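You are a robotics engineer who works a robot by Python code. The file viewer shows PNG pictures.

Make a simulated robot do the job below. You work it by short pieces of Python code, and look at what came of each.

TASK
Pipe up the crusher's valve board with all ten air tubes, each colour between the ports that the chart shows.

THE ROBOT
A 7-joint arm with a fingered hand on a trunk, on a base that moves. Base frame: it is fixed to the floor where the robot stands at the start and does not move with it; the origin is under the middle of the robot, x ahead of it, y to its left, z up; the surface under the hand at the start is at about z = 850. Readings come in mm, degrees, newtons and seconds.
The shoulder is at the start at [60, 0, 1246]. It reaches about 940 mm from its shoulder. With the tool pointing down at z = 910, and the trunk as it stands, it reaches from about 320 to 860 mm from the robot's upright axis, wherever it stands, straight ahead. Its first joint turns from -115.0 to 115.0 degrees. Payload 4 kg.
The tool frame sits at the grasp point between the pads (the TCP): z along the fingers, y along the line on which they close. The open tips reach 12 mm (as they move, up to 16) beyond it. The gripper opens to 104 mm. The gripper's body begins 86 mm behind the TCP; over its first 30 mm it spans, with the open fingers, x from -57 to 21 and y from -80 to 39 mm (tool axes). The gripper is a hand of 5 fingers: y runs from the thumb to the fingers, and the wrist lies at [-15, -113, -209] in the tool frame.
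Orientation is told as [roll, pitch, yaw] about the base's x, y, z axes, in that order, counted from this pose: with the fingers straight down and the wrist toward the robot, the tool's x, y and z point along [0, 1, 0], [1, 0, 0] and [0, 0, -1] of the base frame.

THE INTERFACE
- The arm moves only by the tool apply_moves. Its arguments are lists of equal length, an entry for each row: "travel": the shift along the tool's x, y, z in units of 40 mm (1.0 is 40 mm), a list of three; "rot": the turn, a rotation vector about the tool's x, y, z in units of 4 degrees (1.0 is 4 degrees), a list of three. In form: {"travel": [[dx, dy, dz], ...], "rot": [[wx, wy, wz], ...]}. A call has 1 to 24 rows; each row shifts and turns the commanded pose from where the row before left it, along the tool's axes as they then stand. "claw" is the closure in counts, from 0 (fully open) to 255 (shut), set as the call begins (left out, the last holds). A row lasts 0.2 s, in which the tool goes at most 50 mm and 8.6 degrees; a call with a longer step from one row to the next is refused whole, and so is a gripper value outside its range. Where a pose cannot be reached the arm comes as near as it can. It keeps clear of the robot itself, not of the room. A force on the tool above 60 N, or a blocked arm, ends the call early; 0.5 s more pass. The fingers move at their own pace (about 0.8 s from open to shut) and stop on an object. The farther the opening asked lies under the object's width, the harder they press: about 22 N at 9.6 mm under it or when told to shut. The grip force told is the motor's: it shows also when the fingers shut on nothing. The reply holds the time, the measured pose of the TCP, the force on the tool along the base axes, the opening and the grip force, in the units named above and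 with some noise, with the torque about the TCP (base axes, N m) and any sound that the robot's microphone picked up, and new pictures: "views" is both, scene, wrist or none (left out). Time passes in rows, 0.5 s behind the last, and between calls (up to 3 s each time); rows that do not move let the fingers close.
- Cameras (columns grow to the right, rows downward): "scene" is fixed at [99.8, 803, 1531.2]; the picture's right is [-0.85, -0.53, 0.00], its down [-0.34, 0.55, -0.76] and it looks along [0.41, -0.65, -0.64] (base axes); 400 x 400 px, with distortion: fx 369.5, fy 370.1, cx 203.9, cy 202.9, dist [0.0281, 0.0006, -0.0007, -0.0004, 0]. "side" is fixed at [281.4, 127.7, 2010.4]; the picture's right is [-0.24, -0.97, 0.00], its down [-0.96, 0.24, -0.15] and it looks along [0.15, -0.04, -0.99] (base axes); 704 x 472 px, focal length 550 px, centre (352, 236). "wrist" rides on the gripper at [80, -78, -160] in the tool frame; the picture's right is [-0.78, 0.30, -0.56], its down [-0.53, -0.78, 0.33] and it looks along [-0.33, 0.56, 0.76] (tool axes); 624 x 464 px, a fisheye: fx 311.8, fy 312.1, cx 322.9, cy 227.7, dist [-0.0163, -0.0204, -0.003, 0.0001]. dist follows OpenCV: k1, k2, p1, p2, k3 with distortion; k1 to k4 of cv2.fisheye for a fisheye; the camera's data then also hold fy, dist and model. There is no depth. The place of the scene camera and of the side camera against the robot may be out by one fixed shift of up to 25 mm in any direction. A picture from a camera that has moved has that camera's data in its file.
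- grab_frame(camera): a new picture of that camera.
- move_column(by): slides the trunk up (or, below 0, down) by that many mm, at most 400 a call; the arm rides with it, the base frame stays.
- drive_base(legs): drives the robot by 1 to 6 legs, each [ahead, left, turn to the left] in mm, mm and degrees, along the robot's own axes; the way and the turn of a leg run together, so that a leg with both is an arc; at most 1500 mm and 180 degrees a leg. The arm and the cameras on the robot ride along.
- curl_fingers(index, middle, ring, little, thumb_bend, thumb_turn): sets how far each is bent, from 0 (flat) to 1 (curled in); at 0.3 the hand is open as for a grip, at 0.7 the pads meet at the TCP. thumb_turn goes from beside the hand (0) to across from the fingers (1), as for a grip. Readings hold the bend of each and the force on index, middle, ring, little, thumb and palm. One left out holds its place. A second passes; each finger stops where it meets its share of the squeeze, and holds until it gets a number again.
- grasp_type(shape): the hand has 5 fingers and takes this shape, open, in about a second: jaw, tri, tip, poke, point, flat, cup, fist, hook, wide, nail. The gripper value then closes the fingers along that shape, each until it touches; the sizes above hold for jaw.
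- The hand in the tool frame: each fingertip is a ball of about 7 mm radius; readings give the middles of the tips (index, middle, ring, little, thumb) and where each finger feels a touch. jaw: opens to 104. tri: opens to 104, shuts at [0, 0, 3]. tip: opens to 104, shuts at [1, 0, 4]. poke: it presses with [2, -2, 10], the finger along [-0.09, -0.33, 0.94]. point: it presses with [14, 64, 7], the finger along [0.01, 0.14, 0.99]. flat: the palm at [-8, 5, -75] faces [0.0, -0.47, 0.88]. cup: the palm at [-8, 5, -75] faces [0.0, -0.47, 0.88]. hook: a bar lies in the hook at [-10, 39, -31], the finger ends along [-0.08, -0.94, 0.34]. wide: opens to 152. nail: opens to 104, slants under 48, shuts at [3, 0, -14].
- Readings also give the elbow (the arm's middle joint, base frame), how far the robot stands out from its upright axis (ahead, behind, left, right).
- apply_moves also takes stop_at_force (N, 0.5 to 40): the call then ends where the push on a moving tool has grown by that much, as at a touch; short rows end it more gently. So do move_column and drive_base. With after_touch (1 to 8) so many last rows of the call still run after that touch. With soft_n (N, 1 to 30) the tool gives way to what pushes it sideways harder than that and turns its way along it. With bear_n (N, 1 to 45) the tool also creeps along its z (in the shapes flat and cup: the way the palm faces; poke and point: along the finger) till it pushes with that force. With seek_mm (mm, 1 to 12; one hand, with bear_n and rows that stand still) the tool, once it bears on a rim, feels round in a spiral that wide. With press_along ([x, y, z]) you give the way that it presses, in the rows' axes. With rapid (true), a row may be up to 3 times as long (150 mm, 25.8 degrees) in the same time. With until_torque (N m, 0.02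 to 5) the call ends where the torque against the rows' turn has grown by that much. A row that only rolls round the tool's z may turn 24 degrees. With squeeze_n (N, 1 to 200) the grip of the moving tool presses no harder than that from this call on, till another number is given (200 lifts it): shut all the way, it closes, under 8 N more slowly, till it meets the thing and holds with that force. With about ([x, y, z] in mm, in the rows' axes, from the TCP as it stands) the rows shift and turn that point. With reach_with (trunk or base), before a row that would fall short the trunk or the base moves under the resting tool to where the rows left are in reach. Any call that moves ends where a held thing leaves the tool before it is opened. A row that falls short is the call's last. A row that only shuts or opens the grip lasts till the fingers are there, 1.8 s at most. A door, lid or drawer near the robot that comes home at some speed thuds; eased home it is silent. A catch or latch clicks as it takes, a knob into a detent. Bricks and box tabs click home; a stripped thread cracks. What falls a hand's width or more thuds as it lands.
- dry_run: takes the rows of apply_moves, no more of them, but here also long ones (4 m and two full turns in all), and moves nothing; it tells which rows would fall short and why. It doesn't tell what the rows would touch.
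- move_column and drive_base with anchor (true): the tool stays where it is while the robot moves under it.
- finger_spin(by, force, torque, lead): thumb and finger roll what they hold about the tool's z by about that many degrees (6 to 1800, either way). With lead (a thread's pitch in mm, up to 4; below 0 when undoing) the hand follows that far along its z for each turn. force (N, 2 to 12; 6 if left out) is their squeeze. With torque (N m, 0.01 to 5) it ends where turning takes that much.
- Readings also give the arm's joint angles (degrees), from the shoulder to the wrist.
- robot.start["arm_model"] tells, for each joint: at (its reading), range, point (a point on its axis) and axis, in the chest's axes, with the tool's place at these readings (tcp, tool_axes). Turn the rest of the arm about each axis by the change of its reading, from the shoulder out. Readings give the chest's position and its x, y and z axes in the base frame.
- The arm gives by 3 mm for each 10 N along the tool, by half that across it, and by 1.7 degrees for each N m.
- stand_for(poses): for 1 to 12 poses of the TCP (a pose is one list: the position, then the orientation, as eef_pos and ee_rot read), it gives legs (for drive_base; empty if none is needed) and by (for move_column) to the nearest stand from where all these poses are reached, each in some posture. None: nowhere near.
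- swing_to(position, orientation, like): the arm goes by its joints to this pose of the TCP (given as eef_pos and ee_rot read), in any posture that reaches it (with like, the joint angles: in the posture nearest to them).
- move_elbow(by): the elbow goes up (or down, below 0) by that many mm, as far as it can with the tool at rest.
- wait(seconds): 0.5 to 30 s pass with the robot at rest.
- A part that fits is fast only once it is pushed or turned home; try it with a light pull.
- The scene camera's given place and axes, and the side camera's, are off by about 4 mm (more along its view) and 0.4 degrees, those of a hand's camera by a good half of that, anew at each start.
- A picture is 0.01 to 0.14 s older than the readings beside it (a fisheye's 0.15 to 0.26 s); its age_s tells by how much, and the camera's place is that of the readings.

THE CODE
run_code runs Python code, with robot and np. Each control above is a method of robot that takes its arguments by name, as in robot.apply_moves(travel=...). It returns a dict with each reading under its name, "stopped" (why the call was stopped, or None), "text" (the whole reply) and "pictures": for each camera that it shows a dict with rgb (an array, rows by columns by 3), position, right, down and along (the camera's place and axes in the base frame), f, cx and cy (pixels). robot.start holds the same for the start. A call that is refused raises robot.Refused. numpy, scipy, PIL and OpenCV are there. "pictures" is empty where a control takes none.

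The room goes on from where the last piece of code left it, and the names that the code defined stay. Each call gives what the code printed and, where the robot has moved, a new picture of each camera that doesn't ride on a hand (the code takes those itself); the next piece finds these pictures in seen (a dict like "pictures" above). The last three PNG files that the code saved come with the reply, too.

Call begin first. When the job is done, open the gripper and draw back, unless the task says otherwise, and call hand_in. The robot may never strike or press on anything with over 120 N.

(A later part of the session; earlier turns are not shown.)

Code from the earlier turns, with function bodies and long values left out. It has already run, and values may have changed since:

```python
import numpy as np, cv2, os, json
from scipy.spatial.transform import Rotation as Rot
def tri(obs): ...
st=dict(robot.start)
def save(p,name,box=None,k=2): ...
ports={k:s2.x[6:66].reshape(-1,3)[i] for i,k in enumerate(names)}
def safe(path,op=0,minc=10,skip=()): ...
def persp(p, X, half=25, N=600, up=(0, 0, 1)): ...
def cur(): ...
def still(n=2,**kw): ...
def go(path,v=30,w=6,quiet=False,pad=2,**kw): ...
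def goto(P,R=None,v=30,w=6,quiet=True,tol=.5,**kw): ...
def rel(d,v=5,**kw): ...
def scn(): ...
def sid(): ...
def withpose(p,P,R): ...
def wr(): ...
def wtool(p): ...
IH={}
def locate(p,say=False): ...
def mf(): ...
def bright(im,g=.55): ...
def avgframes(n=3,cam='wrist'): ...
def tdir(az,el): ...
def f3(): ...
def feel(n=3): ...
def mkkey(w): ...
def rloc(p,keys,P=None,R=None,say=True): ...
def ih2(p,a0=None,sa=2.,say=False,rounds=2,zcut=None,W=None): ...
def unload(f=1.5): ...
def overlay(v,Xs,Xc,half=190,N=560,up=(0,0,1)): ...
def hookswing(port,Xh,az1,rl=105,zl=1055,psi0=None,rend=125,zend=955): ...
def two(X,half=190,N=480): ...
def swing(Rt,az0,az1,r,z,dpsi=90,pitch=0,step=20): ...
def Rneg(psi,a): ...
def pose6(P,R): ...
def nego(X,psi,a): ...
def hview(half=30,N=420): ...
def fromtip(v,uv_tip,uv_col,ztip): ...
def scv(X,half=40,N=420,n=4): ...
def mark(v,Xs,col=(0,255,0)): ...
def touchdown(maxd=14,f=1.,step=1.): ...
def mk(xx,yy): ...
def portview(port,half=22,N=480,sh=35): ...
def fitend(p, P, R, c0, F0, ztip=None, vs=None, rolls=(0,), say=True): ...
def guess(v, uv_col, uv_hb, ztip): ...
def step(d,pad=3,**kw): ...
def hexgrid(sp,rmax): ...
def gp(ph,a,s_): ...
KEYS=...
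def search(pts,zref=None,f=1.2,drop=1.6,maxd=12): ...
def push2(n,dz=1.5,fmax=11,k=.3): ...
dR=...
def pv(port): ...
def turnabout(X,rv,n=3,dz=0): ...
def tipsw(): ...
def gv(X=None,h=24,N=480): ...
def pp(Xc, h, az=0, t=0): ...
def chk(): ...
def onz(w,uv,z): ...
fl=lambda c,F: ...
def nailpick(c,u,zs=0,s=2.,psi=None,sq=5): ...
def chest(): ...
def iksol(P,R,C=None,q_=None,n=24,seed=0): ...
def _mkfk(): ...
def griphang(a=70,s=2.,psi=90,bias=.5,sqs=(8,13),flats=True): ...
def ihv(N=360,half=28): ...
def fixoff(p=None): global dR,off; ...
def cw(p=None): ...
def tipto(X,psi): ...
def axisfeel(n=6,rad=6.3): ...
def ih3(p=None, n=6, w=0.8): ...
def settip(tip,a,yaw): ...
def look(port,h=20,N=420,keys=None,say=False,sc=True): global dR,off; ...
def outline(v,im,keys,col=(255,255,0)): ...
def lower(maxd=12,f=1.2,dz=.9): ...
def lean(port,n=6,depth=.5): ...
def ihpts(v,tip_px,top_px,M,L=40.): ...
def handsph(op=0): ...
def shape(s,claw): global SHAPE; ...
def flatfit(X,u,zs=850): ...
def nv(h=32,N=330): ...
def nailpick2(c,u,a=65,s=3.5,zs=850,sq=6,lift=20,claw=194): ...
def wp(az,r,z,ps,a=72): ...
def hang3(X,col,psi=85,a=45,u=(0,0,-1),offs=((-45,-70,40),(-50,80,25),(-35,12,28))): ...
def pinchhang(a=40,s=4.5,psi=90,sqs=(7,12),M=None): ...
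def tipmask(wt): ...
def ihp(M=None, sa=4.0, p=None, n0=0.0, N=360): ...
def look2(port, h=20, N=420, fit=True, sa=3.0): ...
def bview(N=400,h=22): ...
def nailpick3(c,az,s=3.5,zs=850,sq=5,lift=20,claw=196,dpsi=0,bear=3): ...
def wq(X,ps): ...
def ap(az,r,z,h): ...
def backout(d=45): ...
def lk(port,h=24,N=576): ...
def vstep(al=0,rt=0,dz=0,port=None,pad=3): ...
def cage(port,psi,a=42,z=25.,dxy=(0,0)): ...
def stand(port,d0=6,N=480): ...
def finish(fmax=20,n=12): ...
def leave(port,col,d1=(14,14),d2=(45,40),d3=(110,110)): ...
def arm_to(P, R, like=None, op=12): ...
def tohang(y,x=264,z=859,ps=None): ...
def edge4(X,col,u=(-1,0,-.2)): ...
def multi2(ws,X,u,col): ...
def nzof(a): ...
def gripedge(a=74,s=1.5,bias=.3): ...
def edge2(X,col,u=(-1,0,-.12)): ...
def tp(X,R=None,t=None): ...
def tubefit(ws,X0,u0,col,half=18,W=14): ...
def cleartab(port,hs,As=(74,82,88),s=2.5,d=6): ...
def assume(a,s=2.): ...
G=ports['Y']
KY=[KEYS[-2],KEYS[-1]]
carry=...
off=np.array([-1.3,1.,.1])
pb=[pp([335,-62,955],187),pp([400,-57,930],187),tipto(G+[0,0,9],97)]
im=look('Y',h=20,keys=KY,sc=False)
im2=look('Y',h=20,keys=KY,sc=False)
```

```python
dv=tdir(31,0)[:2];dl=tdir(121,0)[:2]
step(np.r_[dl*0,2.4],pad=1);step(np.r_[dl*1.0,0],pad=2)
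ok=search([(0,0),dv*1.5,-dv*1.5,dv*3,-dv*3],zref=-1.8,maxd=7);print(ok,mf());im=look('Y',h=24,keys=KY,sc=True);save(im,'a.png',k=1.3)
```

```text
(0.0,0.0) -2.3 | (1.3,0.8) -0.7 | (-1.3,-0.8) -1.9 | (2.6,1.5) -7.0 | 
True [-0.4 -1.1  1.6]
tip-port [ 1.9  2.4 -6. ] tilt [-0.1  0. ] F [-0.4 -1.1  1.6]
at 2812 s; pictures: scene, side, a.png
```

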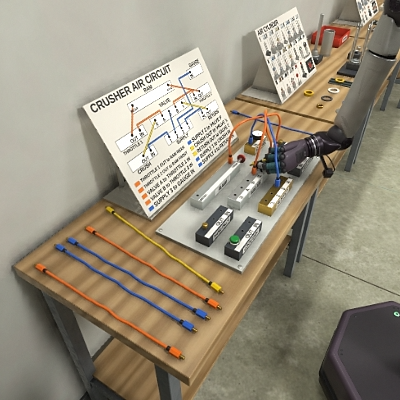

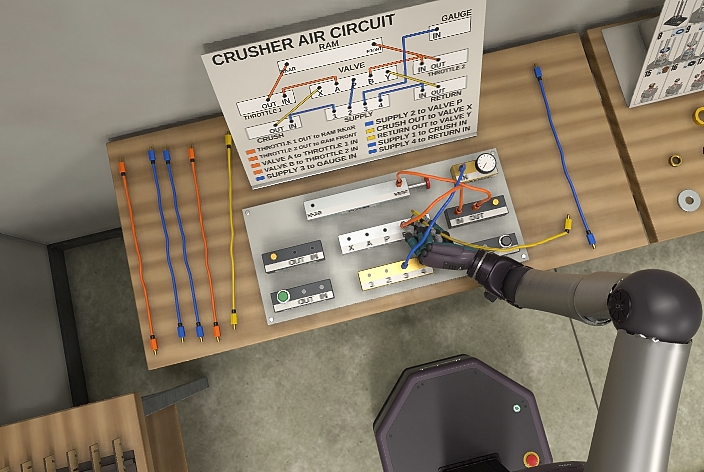

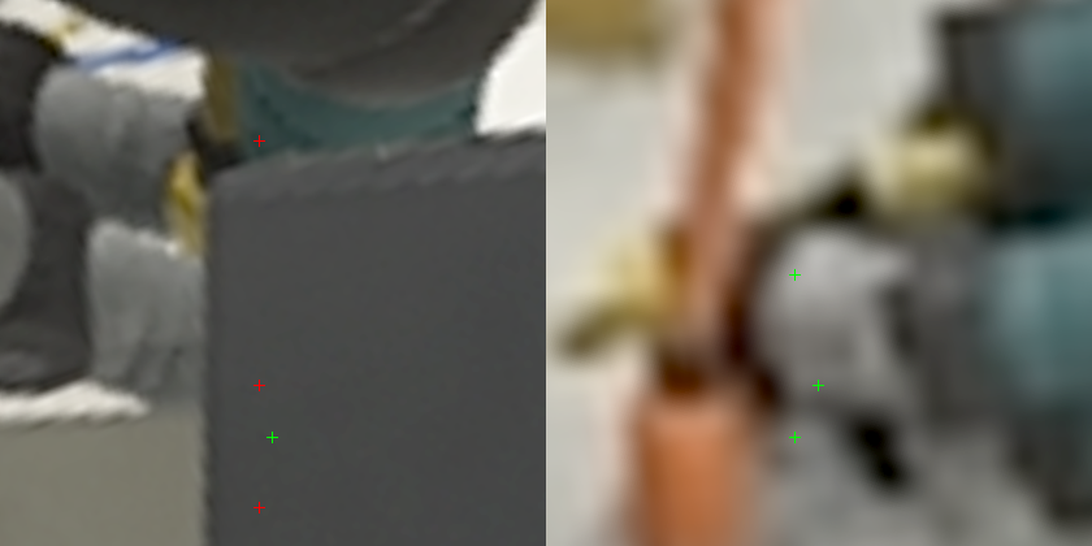

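```python
f3();rel([-8,-3,22],v=6,quiet=True);f3();p=avgframes(2);wt=wtool(p)
save(np.hstack([bright(persp(wt,[0,0,8],36,480,up=(-1,0,0))['rgb'],.6),bright(scv(cur()[0],50,480,n=2)['rgb'],.8),bright(persp(sid(),cur()[0],60,480,up=(1,0,0))['rgb'],.8)]),'a.png',k=1)
```

```text
bend [0.71, 0.67, 0.68] ff [0.0, 7.0, 5.5] tips [[7.8, 4.1, 3.2], [-8.3, 11.6, 4.0], [2.8, -8.5, 1.7]] ['touch: [-, [-7.9, 7.4, 5.0], -, -, [0.5, -3.6, 2.3]]'] F [-0.2, -0.9, 0.5]
bend [0.71, 0.67, 0.68] ff [0.1, 5.2, 5.5] tips [[7.8, 4.1, 3.2], [-8.3, 11.6, 4.0], [2.8, -8.5, 1.7]] ['touch: [-, [-6.2, 7.0, 4.4], -, -, [-0.1, -4.1, 2.5]]'] F [-0.5, -0.3, -1.1]
at 2813 s; pictures: scene, side, a.png
```

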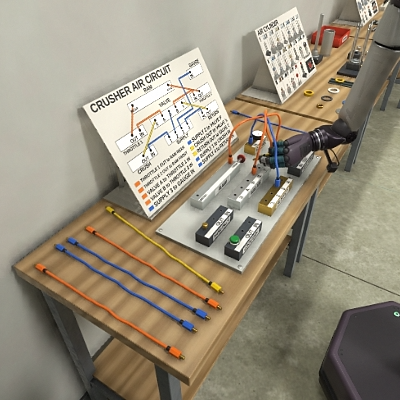

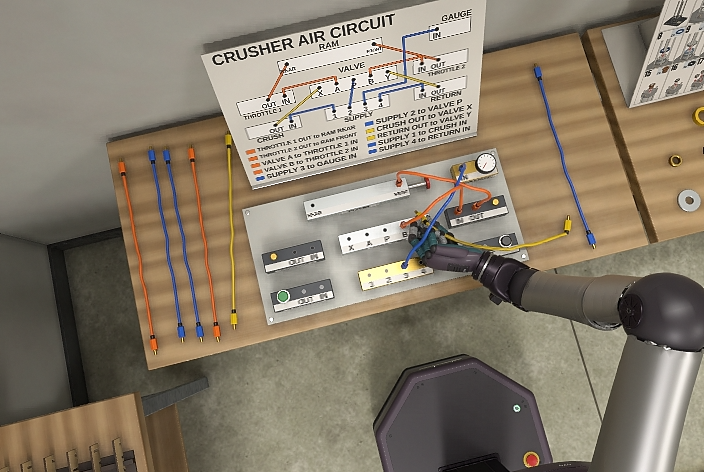

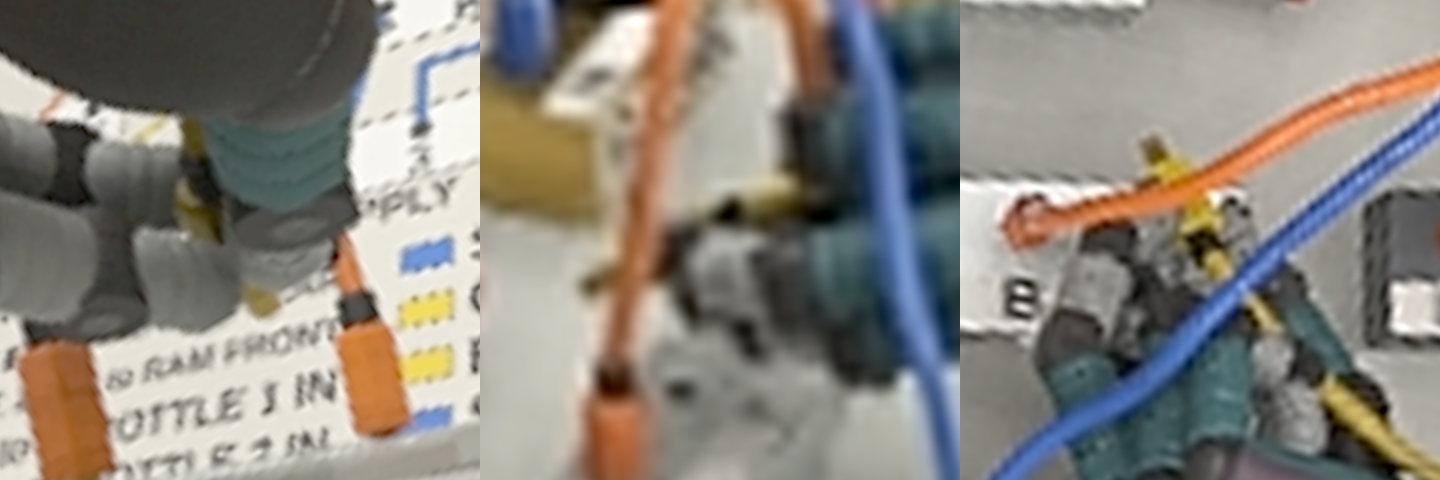

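```python
Pc,Rc=cur();Pt=Pc+off;Rt=dR@Rc
vs=scv(Pc,50,480,n=3);vd=persp(sid(),Pc,60,480,up=(1,0,0));p=avgframes(2);vw=persp(wtool(p),[0,0,8],36,480,up=(-1,0,0))
def w2b(v):
    q=dict(v);q['position']=Pt+Rt@v['position']
    for k in ('right','down','along'): q[k]=Rt@v[k]
    return q
T,e=tri([(vs,np.array([590-480,287.])),(vd,np.array([1150-960,142.])),(w2b(vw),np.array([263,305.]))]);Cc,e2=tri([(vs,np.array([735-480,207.])),(vd,np.array([1202-960,245.])),(w2b(vw),np.array([195,165.]))])
Tt,Ct=Rt.T@(T-Pt),Rt.T@(Cc-Pt);u=(Tt-Ct)/np.linalg.norm(Tt-Ct);print(Tt,Ct,e,e2,np.linalg.norm(Tt-Ct),'a',np.degrees(np.arctan2(u[0],u[2])),'yaw',np.degrees(np.arcsin(u[1])));f3()
save(np.hstack([bright(vw['rgb'],.6),bright(vs['rgb'],.8),bright(vd['rgb'],.8)]),'a.png',k=1)
```

```text
[ 1.9  5.6 29.9] [-7.8  0.5 -4.6] [3.094973912678297, 3.148520297198778, 1.9640659450149667] [4.111815252179176, 2.915929597466044, 7.598224096638176] 36.27971911948648 a 15.663235931194738 yaw 8.190029217916262
bend [0.71, 0.67, 0.68] ff [0.1, 5.2, 5.5] tips [[7.8, 4.1, 3.2], [-8.3, 11.6, 4.0], [2.8, -8.5, 1.7]] ['touch: [-, [-6.2, 7.0, 4.4], -, -, [-0.1, -4.1, 2.5]]'] F [-0.5, -0.3, -1.1]
at 2813 s; pictures: a.png
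```

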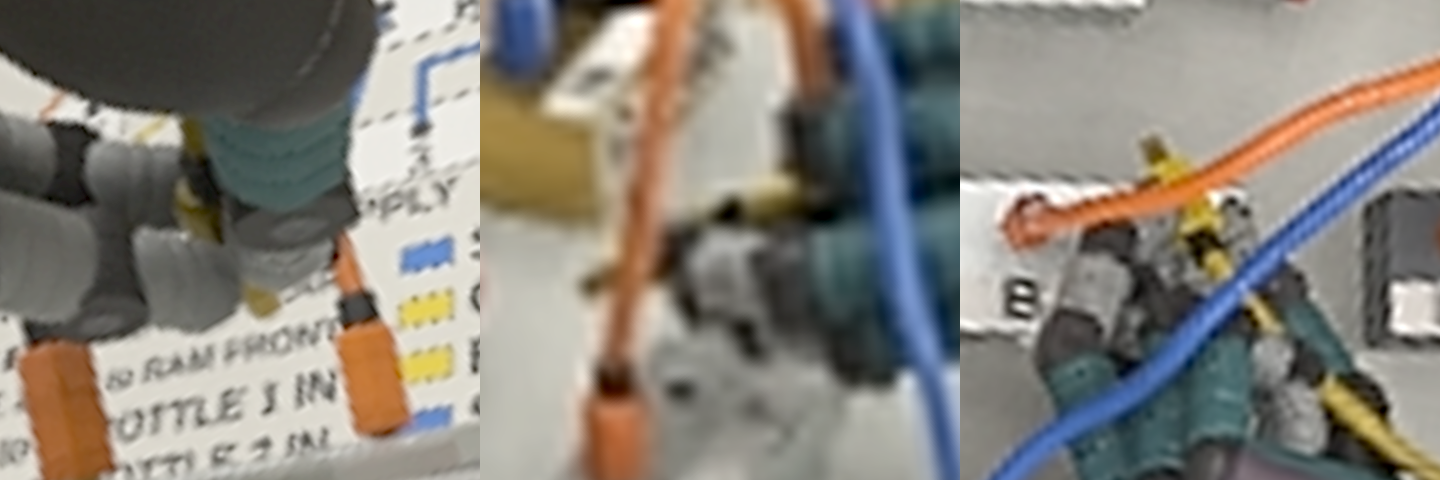

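```python
settip([2.5,6.5,30.],18,11);G=ports['ROUT'];p_,R_=cur()
path=[(p_+[-60,-12,0],R_),(p_+[-90,-40,20],R_),pp([362,-150,975],187,7+180,25),tipto(G+[0,0,22],97)]
if safe(path,op=0,minc=3):
    go(path,v=16,w=6,quiet=True);f3();im=lk('ROUT',h=34,N=480)
    save(np.hstack([im,bright(scv(G+[0,0,40],50,480,n=2)['rgb'],.8),bright(persp(sid(),[400,-220,900],240,480,up=(1,0,0))['rgb'],.8)]),'a.png',k=1)
```

```text
bend [0.71, 0.66, 0.68] ff [1.3, 5.9, 6.1] tips [[8.4, 5.2, 1.5], [-8.7, 10.7, 5.7], [2.8, -8.5, 1.7]] ['touch: [[2.7, 2.8, 2.3], [-7.5, 6.7, 6.0], -, -, [0.1, -3.4, 1.8]]'] F [0.6, -0.1, -0.6]
locate [-0.1  2.4 -1.2] [-0.03, 0.01, -0.07] {'S2': 0.0, 'S4': 0.1, 'ROUT': 0.1}
tip-port [ 1.2  1.2 20.5] view az 28 el 53 F [ 0.1 -0.2 -0.4]
at 2818 s; pictures: scene, side, a.png
```

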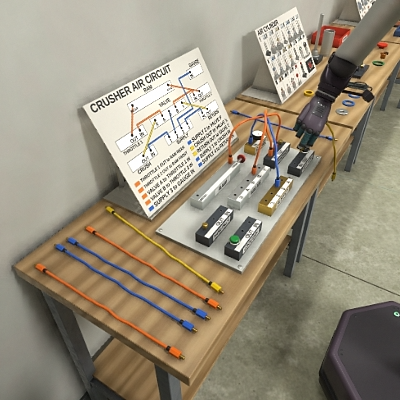

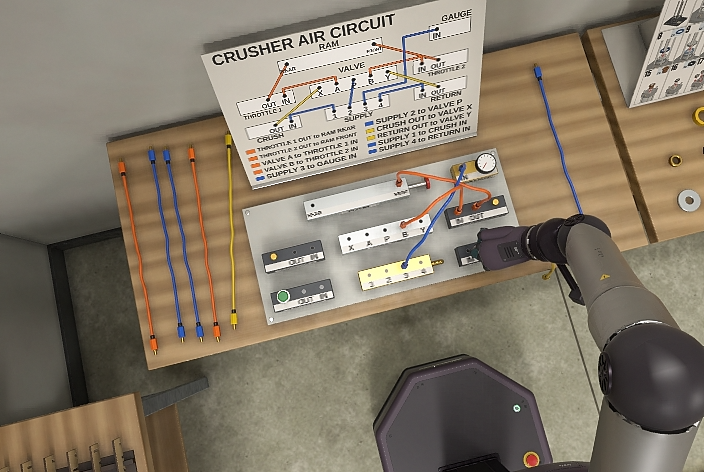

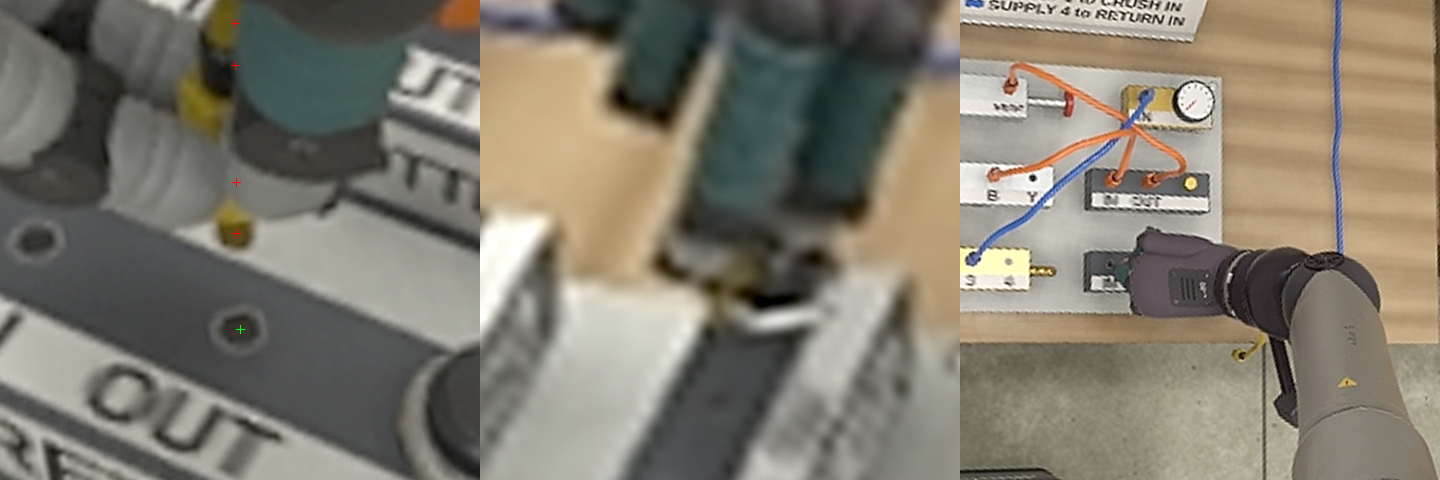

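```python
goto(*tipto(G+[0,0,4],97),v=6,tol=.4);im=lk('ROUT',h=16,N=480);f3()
save(np.hstack([im,bright(mark(scv(G+[0,0,10],25,480,n=3),[G,G+[0,0,4],G+[0,0,15]]),.8)]),'a.png',k=1.2)
```

```text
locate [-0.2  0.8  0.1] [-0.01, 0.0, -0.06] {'S2': 0.1, 'S4': 0.1}
tip-port [ 0.2 -1.5  5.4] view az 29 el 50 F [ 0.3  0.4 -0.4]
bend [0.71, 0.66, 0.68] ff [1.3, 6.3, 6.3] tips [[8.4, 5.2, 1.5], [-8.7, 10.7, 5.7], [2.8, -8.5, 1.7]] ['touch: [[3.6, 2.9, 3.9], [-7.2, 7.6, 5.2], -, -, [0.3, -2.7, 1.8]]'] F [-0.1, -0.3, -0.4]
at 2823 s; pictures: scene, side, a.png
```

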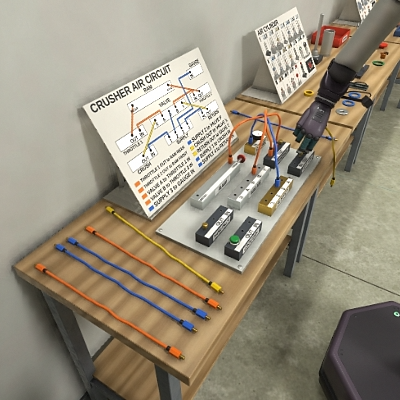

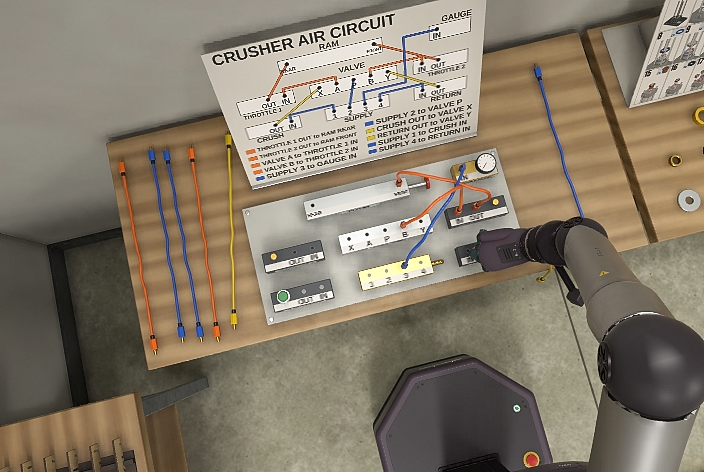

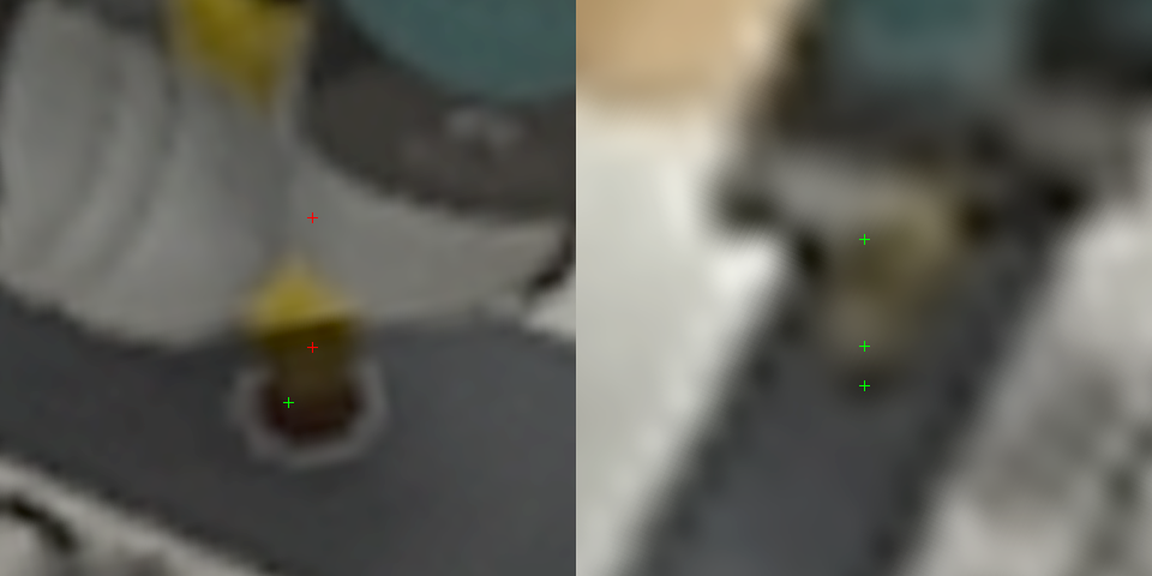

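```python
off=np.array([-.1,2.4,-1.2]);z=lower(11,f=1.5);w=withpose(avgframes(2),cur()[0]+off,dR@cur()[1]);v=persp(w,G+[0,0,12],20,480);f3();IH['w']=w
save(np.hstack([bright(mark(v,[G,G+[0,0,30]]),.7),bright(mark(scv(G+[0,0,10],25,480,n=3),[G,G+[0,0,4],G+[0,0,15]]),.8)]),'a.png',k=1.2)
```

```text
lowered 7.2 [0.2, -0.0, -0.2, 0.3, 0.1, -0.2, 0.8, 1.7] [1.3 1.6 1.2]
bend [0.71, 0.66, 0.68] ff [0.0, 8.1, 6.1] tips [[8.4, 5.2, 1.5], [-8.6, 11.8, 5.0], [2.8, -8.5, 1.7]] ['touch: [-, [-6.5, 7.3, 6.5], -, -, [-0.8, -3.1, 2.1]]'] F [1.4, 1.6, 2.2]
at 2832 s; pictures: scene, side, a.png
```

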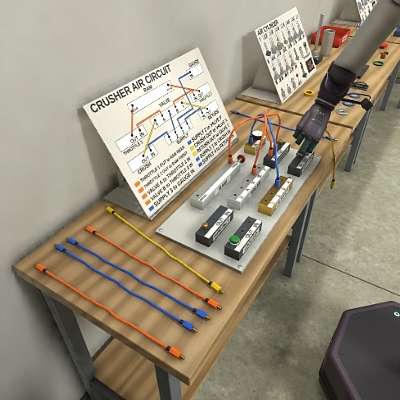

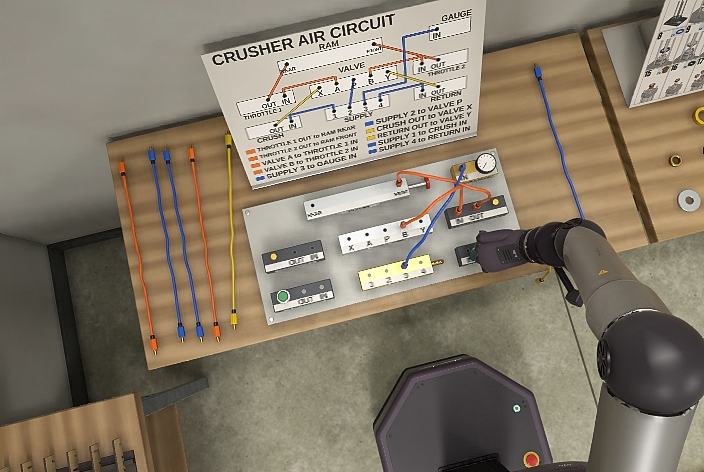

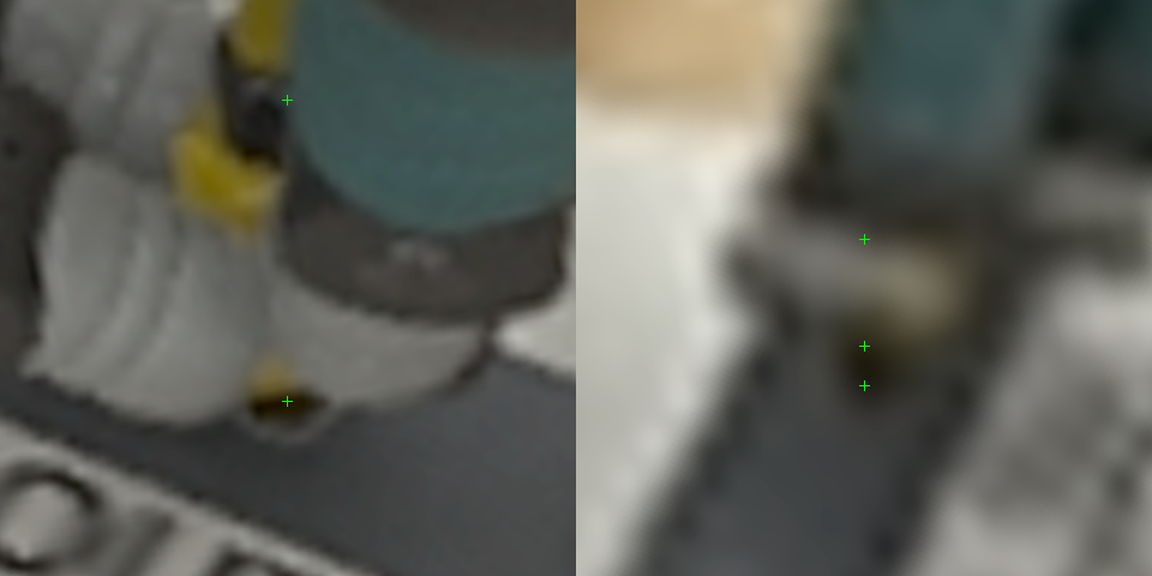

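```python
p_,R_=cur();Rr=Rot.from_rotvec([0,5,0],degrees=True).as_matrix();piv=G-off-[0,0,1]
go([(piv+Rr@(p_-piv)+[0,.5,0],Rr@R_)],v=3,w=2,quiet=True);print(mf());ok=push2(4,1.2,9);f3()
w=withpose(avgframes(2),cur()[0]+off,dR@cur()[1]);v=persp(w,G+[0,0,12],20,480)
save(np.hstack([bright(mark(v,[G,G+[0,0,30]]),.7),bright(mark(scv(G+[0,0,10],25,480,n=3),[G,G+[0,0,4],G+[0,0,15]]),.8)]),'a.png',k=1.2)
```

```text
[0.8 1.7 1.7]
1.2 [0.6 0.7 2.5] [0.0, 6.9, 6.2]  | 2.4 [-0.1 -0.1  3.4] [0.0, 6.7, 6.3]  | 3.6 [0.2 0.4 3.5] [0.1, 6.9, 6.4]  | 4.8 [0.2 0.2 4.3] [0.1, 6.9, 6.6]  | 
bend [0.71, 0.66, 0.68] ff [0.1, 6.9, 6.6] tips [[8.4, 5.2, 1.5], [-8.2, 10.5, 4.5], [2.8, -8.5, 1.1]] ['touch: [-, [-6.9, 7.7, 5.2], -, -, [-0.6, -3.1, 2.1]]'] F [-0.5, -0.3, 4.8]
at 2837 s; pictures: scene, side, a.png
```

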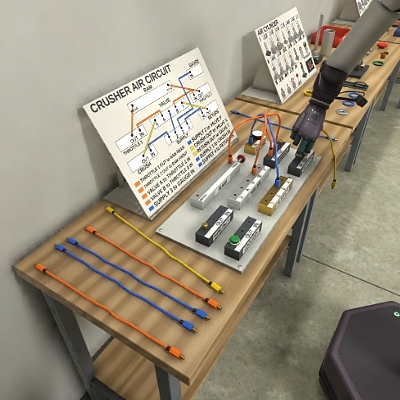

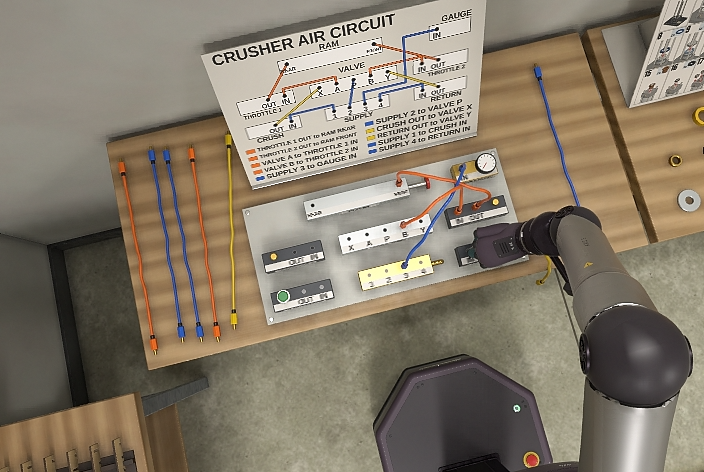

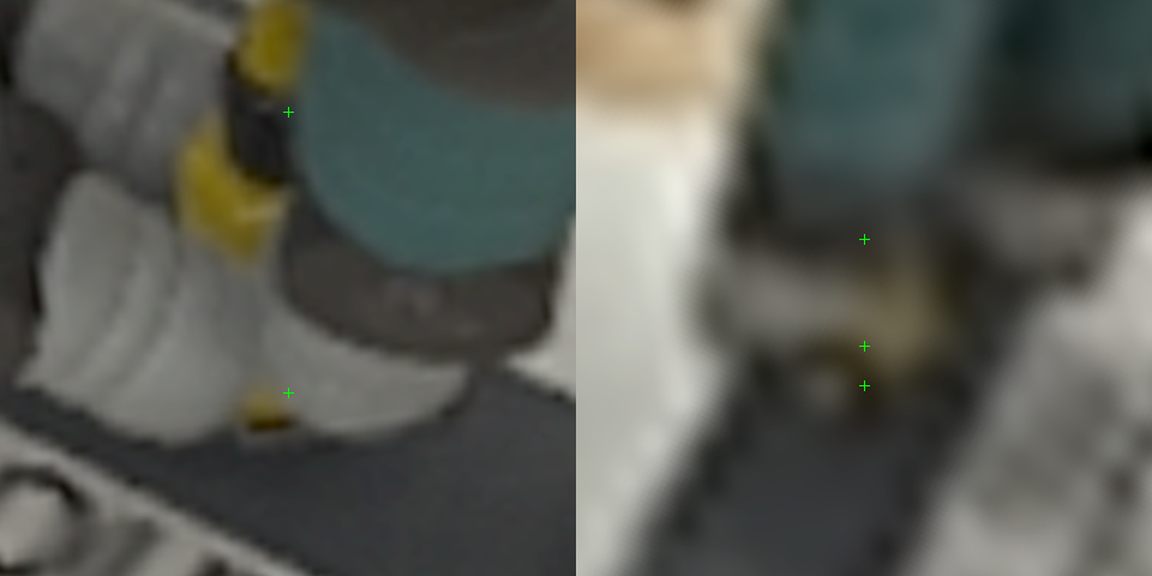

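```python
still(2,squeeze_n=10);f3();ok=push2(6,1.2,14,k=.25);f3()
w=withpose(avgframes(2),cur()[0]+off,dR@cur()[1]);v=persp(w,G+[0,0,12],20,480)
save(np.hstack([bright(mark(v,[G,G+[0,0,30]]),.7),bright(mark(scv(G+[0,0,10],25,480,n=3),[G,G+[0,0,4],G+[0,0,15]]),.8)]),'a.png',k=1.2)
```

```text
bend [0.71, 0.66, 0.69] ff [0.0, 8.3, 9.1] tips [[7.5, 3.2, 2.4], [-8.2, 10.5, 4.5], [3.3, -7.0, 1.5]] ['touch: [-, [-6.6, 7.7, 4.6], -, -, [0.7, -2.3, 2.2]]'] F [-0.5, 0.2, 5.2]
1.2 [0.8 1.  5.8] [0.0, 10.0, 9.6]  | 2.4 [0.4 0.6 7.1] [0.0, 9.8, 10.2]  | 3.6 [-0.   0.   8.6] [0.1, 10.1, 10.8]  | 4.8 [0.  0.5 8.6] [0.0, 10.2, 10.9]  | 6.0 [ 0.2  1.  10.1] [0.0, 11.1, 10.8]  | 7.2 [ 0.2  1.5 10.4] [0.0, 11.4, 10.9]  | 
bend [0.71, 0.68, 0.69] ff [0.0, 11.4, 10.9] tips [[6.6, 4.2, 2.4], [-10.6, 10.3, 4.3], [3.3, -7.0, 1.5]] ['touch: [-, [-6.1, 7.0, 6.2], -, -, [1.2, -3.1, 1.9]]'] F [0.1, 2.4, 10.0]
at 2843 s; pictures: scene, side, a.png
```

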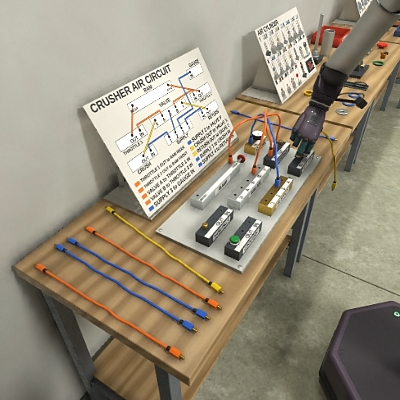

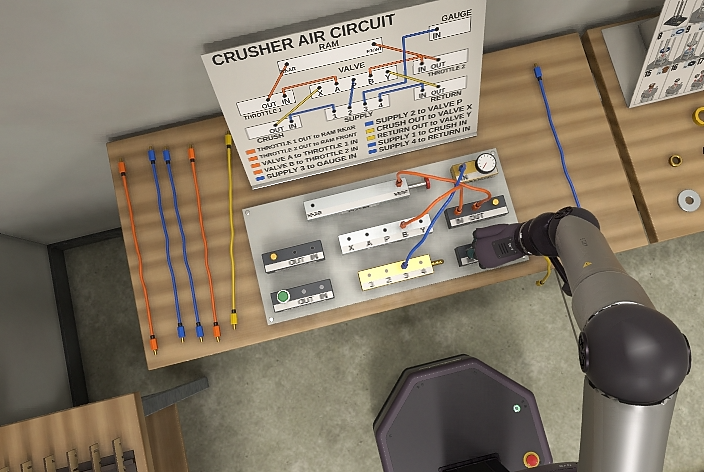

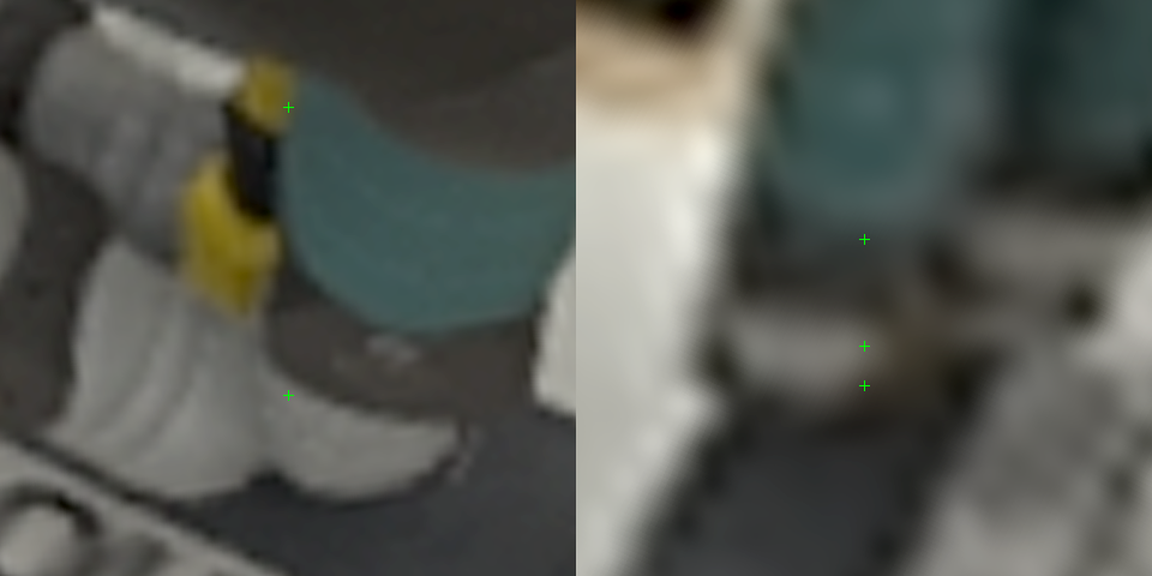

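```python
unload(1.5);o=[]
for d in ([1.2,0,0],[-2.4,0,0],[1.2,1.2,0],[0,-2.4,0],[0,1.2,0]):
    step(d,pad=4);o.append(mf())
print(o);f3();w=withpose(avgframes(2),cur()[0]+off,dR@cur()[1]);v=persp(w,G+[0,0,12],30,480);print(cur()[0]+off+dR@cur()[1]@[-3,1.5,3]-G)
save(np.hstack([bright(mark(v,[G,G+[0,0,30],ports['RIN']]),.7),bright(mark(scv(G+[0,0,10],25,480,n=3),[G,G+[0,0,4],G+[0,0,15]]),.8)]),'a.png',k=1.2)
```

```text
unloaded [-0.3  0.9 -0.3]
[array([-0.7,  0.3, -0.8]), array([1.2, 0.2, 1.2]), array([-0.1, -1.1, -0.3]), array([ 0.3,  0.7, -0.9]), array([0.4, 1. , 0.2])]
bend [0.71, 0.67, 0.71] ff [0.0, 8.6, 9.0] tips [[8.3, 4.2, 4.2], [-9.4, 12.0, 3.3], [4.5, -7.3, 3.4]] ['touch: [-, [-6.7, 7.7, 5.2], -, -, [1.2, -2.1, 3.0]]'] F [0.1, 1.0, -0.2]
[-0.3  1.6 17.6]
at 2852 s; pictures: scene, side, a.png
```

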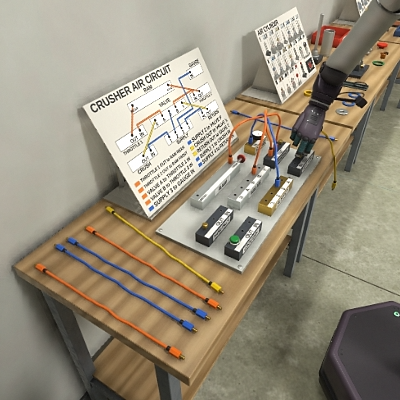

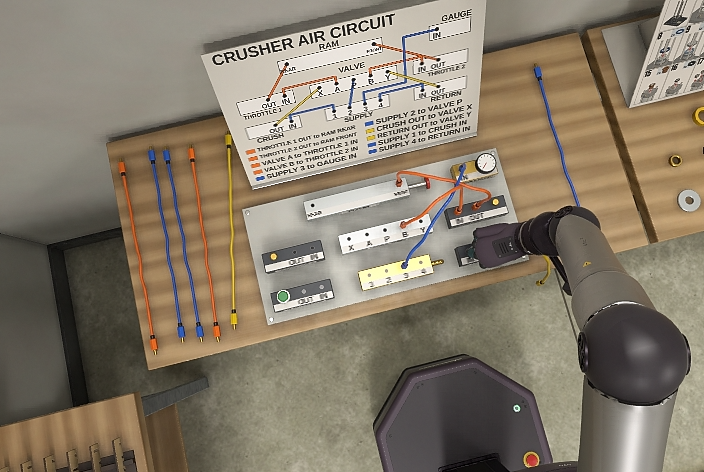

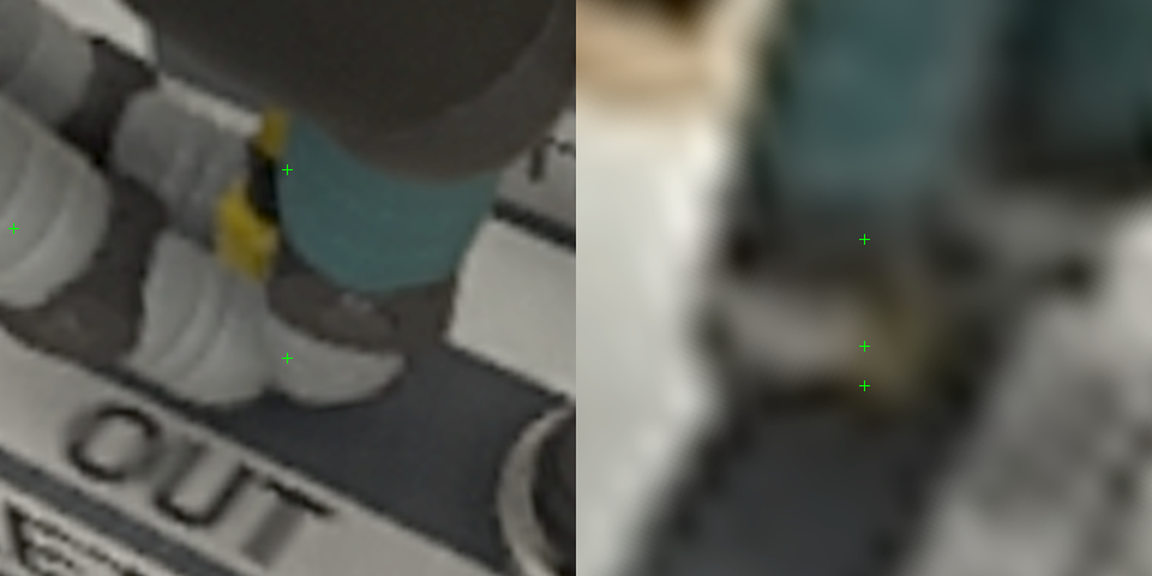

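```python
p=avgframes(3);P,R=rloc(p,KEYS,cur()[0]+off,cur()[1]);P2,R2=locate(p,say=True);w=withpose(p,P,R)
v=persp(w,G+[0,20,0],110,700);save(np.hstack([bright(mark(v,list(ports.values())),.7),bright(mark(persp(w,G+[0,0,12],30,700),[G,G+[0,0,18],G+[0,0,28]]),.7)]),'a.png',k=1);print(st['wrist_torque'])
```

```text
rloc [ 0.2  1.5 -0.2] [0.1, 0.18, 0.12] n 112 near 74 med px 0.46
locate [-0.3  0.7  0.5] [0.07, 0.0, -0.04] {'S1': 0.1, 'S2': 0.0, 'S4': 0.1}
[0.07, -0.02, 0.01]
at 2852 s; pictures: a.png
```

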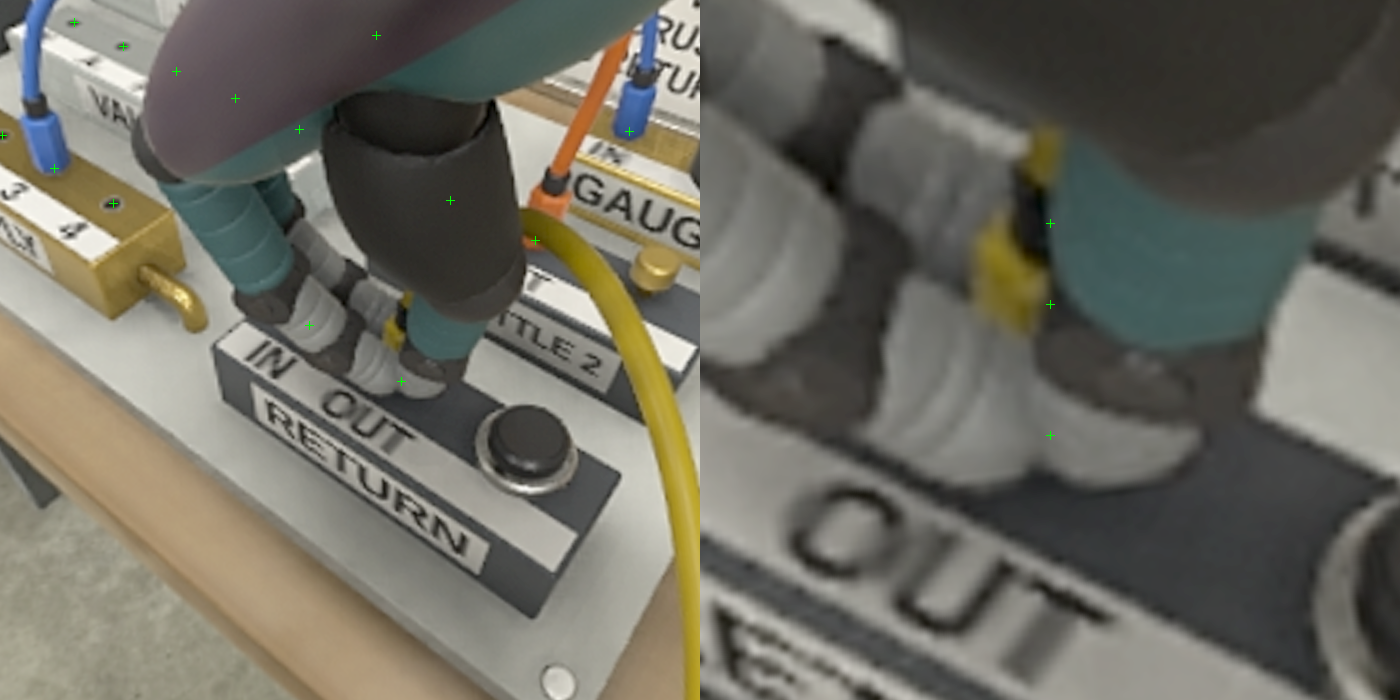

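```python
Pc,Rc=cur();off=P-Pc;dR=R@Rc.T
im=cage('ROUT',95,42,24)
if im is not None: save(im,'a.png',k=1.2)
```

```text
locate [0.1 0.6 1.5] [-0.05, -0.0, 0.09] {'S4': 1.7, 'RIN': 0.4, 'ROUT': 3.5}
ROUT depth 7.3 lean [ 2.5 -3.6] e 0.31 grip z 24.5 axis-grip [ 2.3 -1.1  0. ]
at 2856 s; pictures: scene, side, a.png
```

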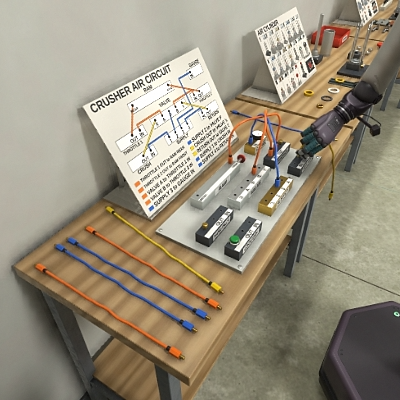

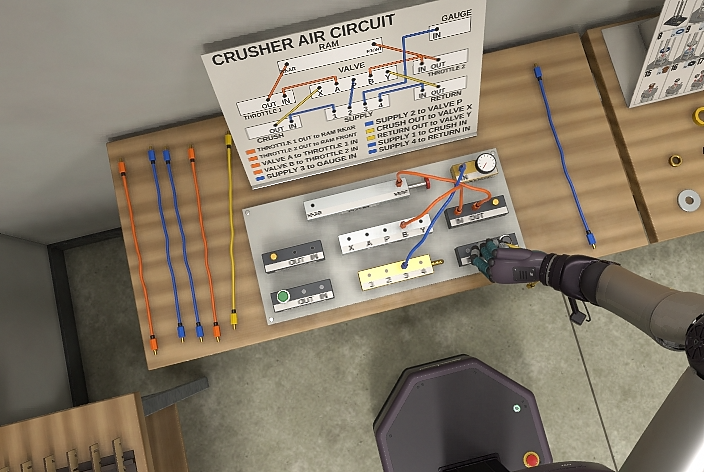

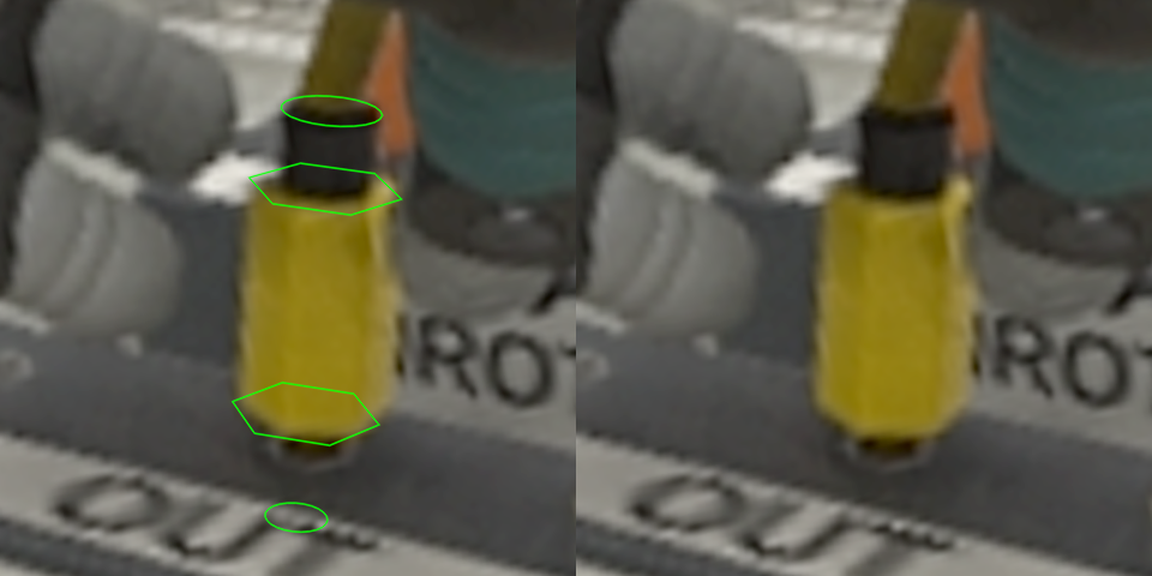

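```python
step([1.2,-1.3,-1.],pad=2);ok=finish(20);print(ok)
p=avgframes(2);w=withpose(p,cur()[0]+off,dR@cur()[1]);save(bright(persp(w,G+[0,0,14],28,480)['rgb'],.7),'a.png',k=1)
```

```text
bend [0.68, 0.69, 0.66] ff [2.6, 1.4, 3.0] tips [[9.2, 9.1, 4.0], [-9.6, 8.0, 4.5], [-0.5, -14.3, 2.9]] ['touch: [[7.4, 4.6, 6.1], [-4.8, 4.3, 5.0], -, -, [-1.3, -8.2, 3.6]]'] F [-0.7, 1.6, -0.2]
bend [0.69, 0.7, 0.66] ff [8.1, 7.9, 15.3] tips [[9.9, 8.3, 3.9], [-7.5, 7.6, 4.0], [0.6, -12.0, 2.3]] ['touch: [[8.1, 4.4, 5.5], [-5.2, 3.6, 5.4], -, -, [-0.3, -6.6, 2.6]]'] F [-1.1, 1.2, 1.7]
1.4 [-0.4  1.6  4.1] [8.4, 9.7, 15.5]  | 2.8 [-1.1  0.8  8.2] [8.4, 11.5, 16.6]  | 4.2 [-1.7  0.5  9.5] [8.7, 11.8, 16.9]  | 5.6 [-1.   0.9 11.6] [8.7, 13.3, 17.4]  | >> ['heard: snap']
7.0 [-0.6  1.4  9.6] [8.4, 13.1, 16.8] ['heard: snap'] | 
True
at 2866 s; pictures: scene, side, a.png
```

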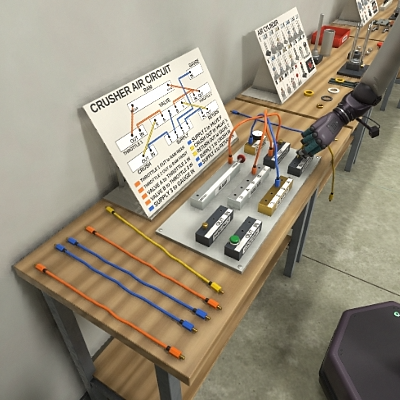

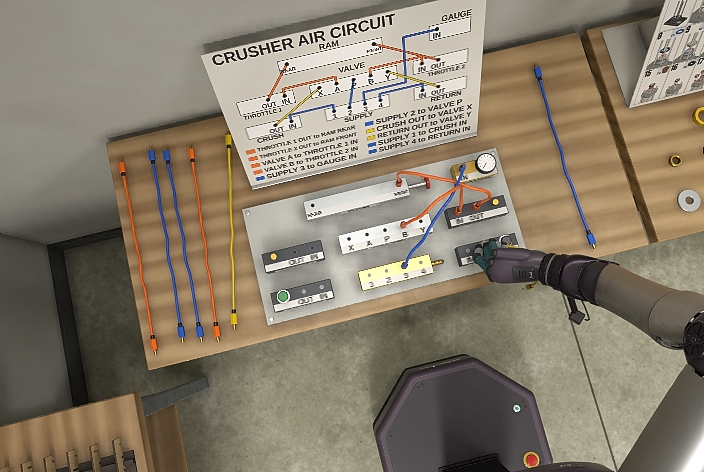

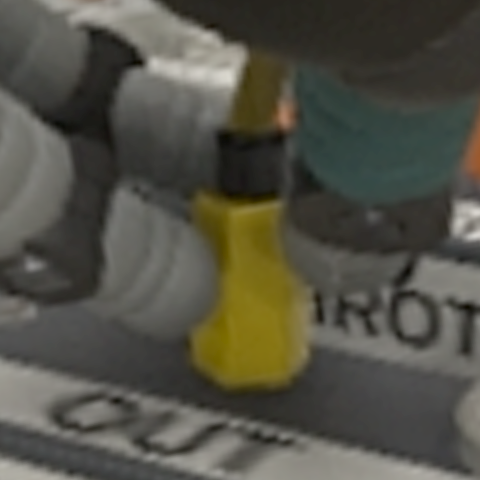

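```python
leave('ROUT','y',d2=(45,35),d3=(130,70));still(5)
s_,d_=scn(),sid();save(bright(two([320,-230,850],200,560),.8),'a.png',k=1);save(bright(wr()['rgb'],.8),'b.png',k=1.3)
```

```text
pull [4.0, 0.1, 0.0, -3.2] []
at 2882 s; pictures: scene, side, a.png, b.png
```

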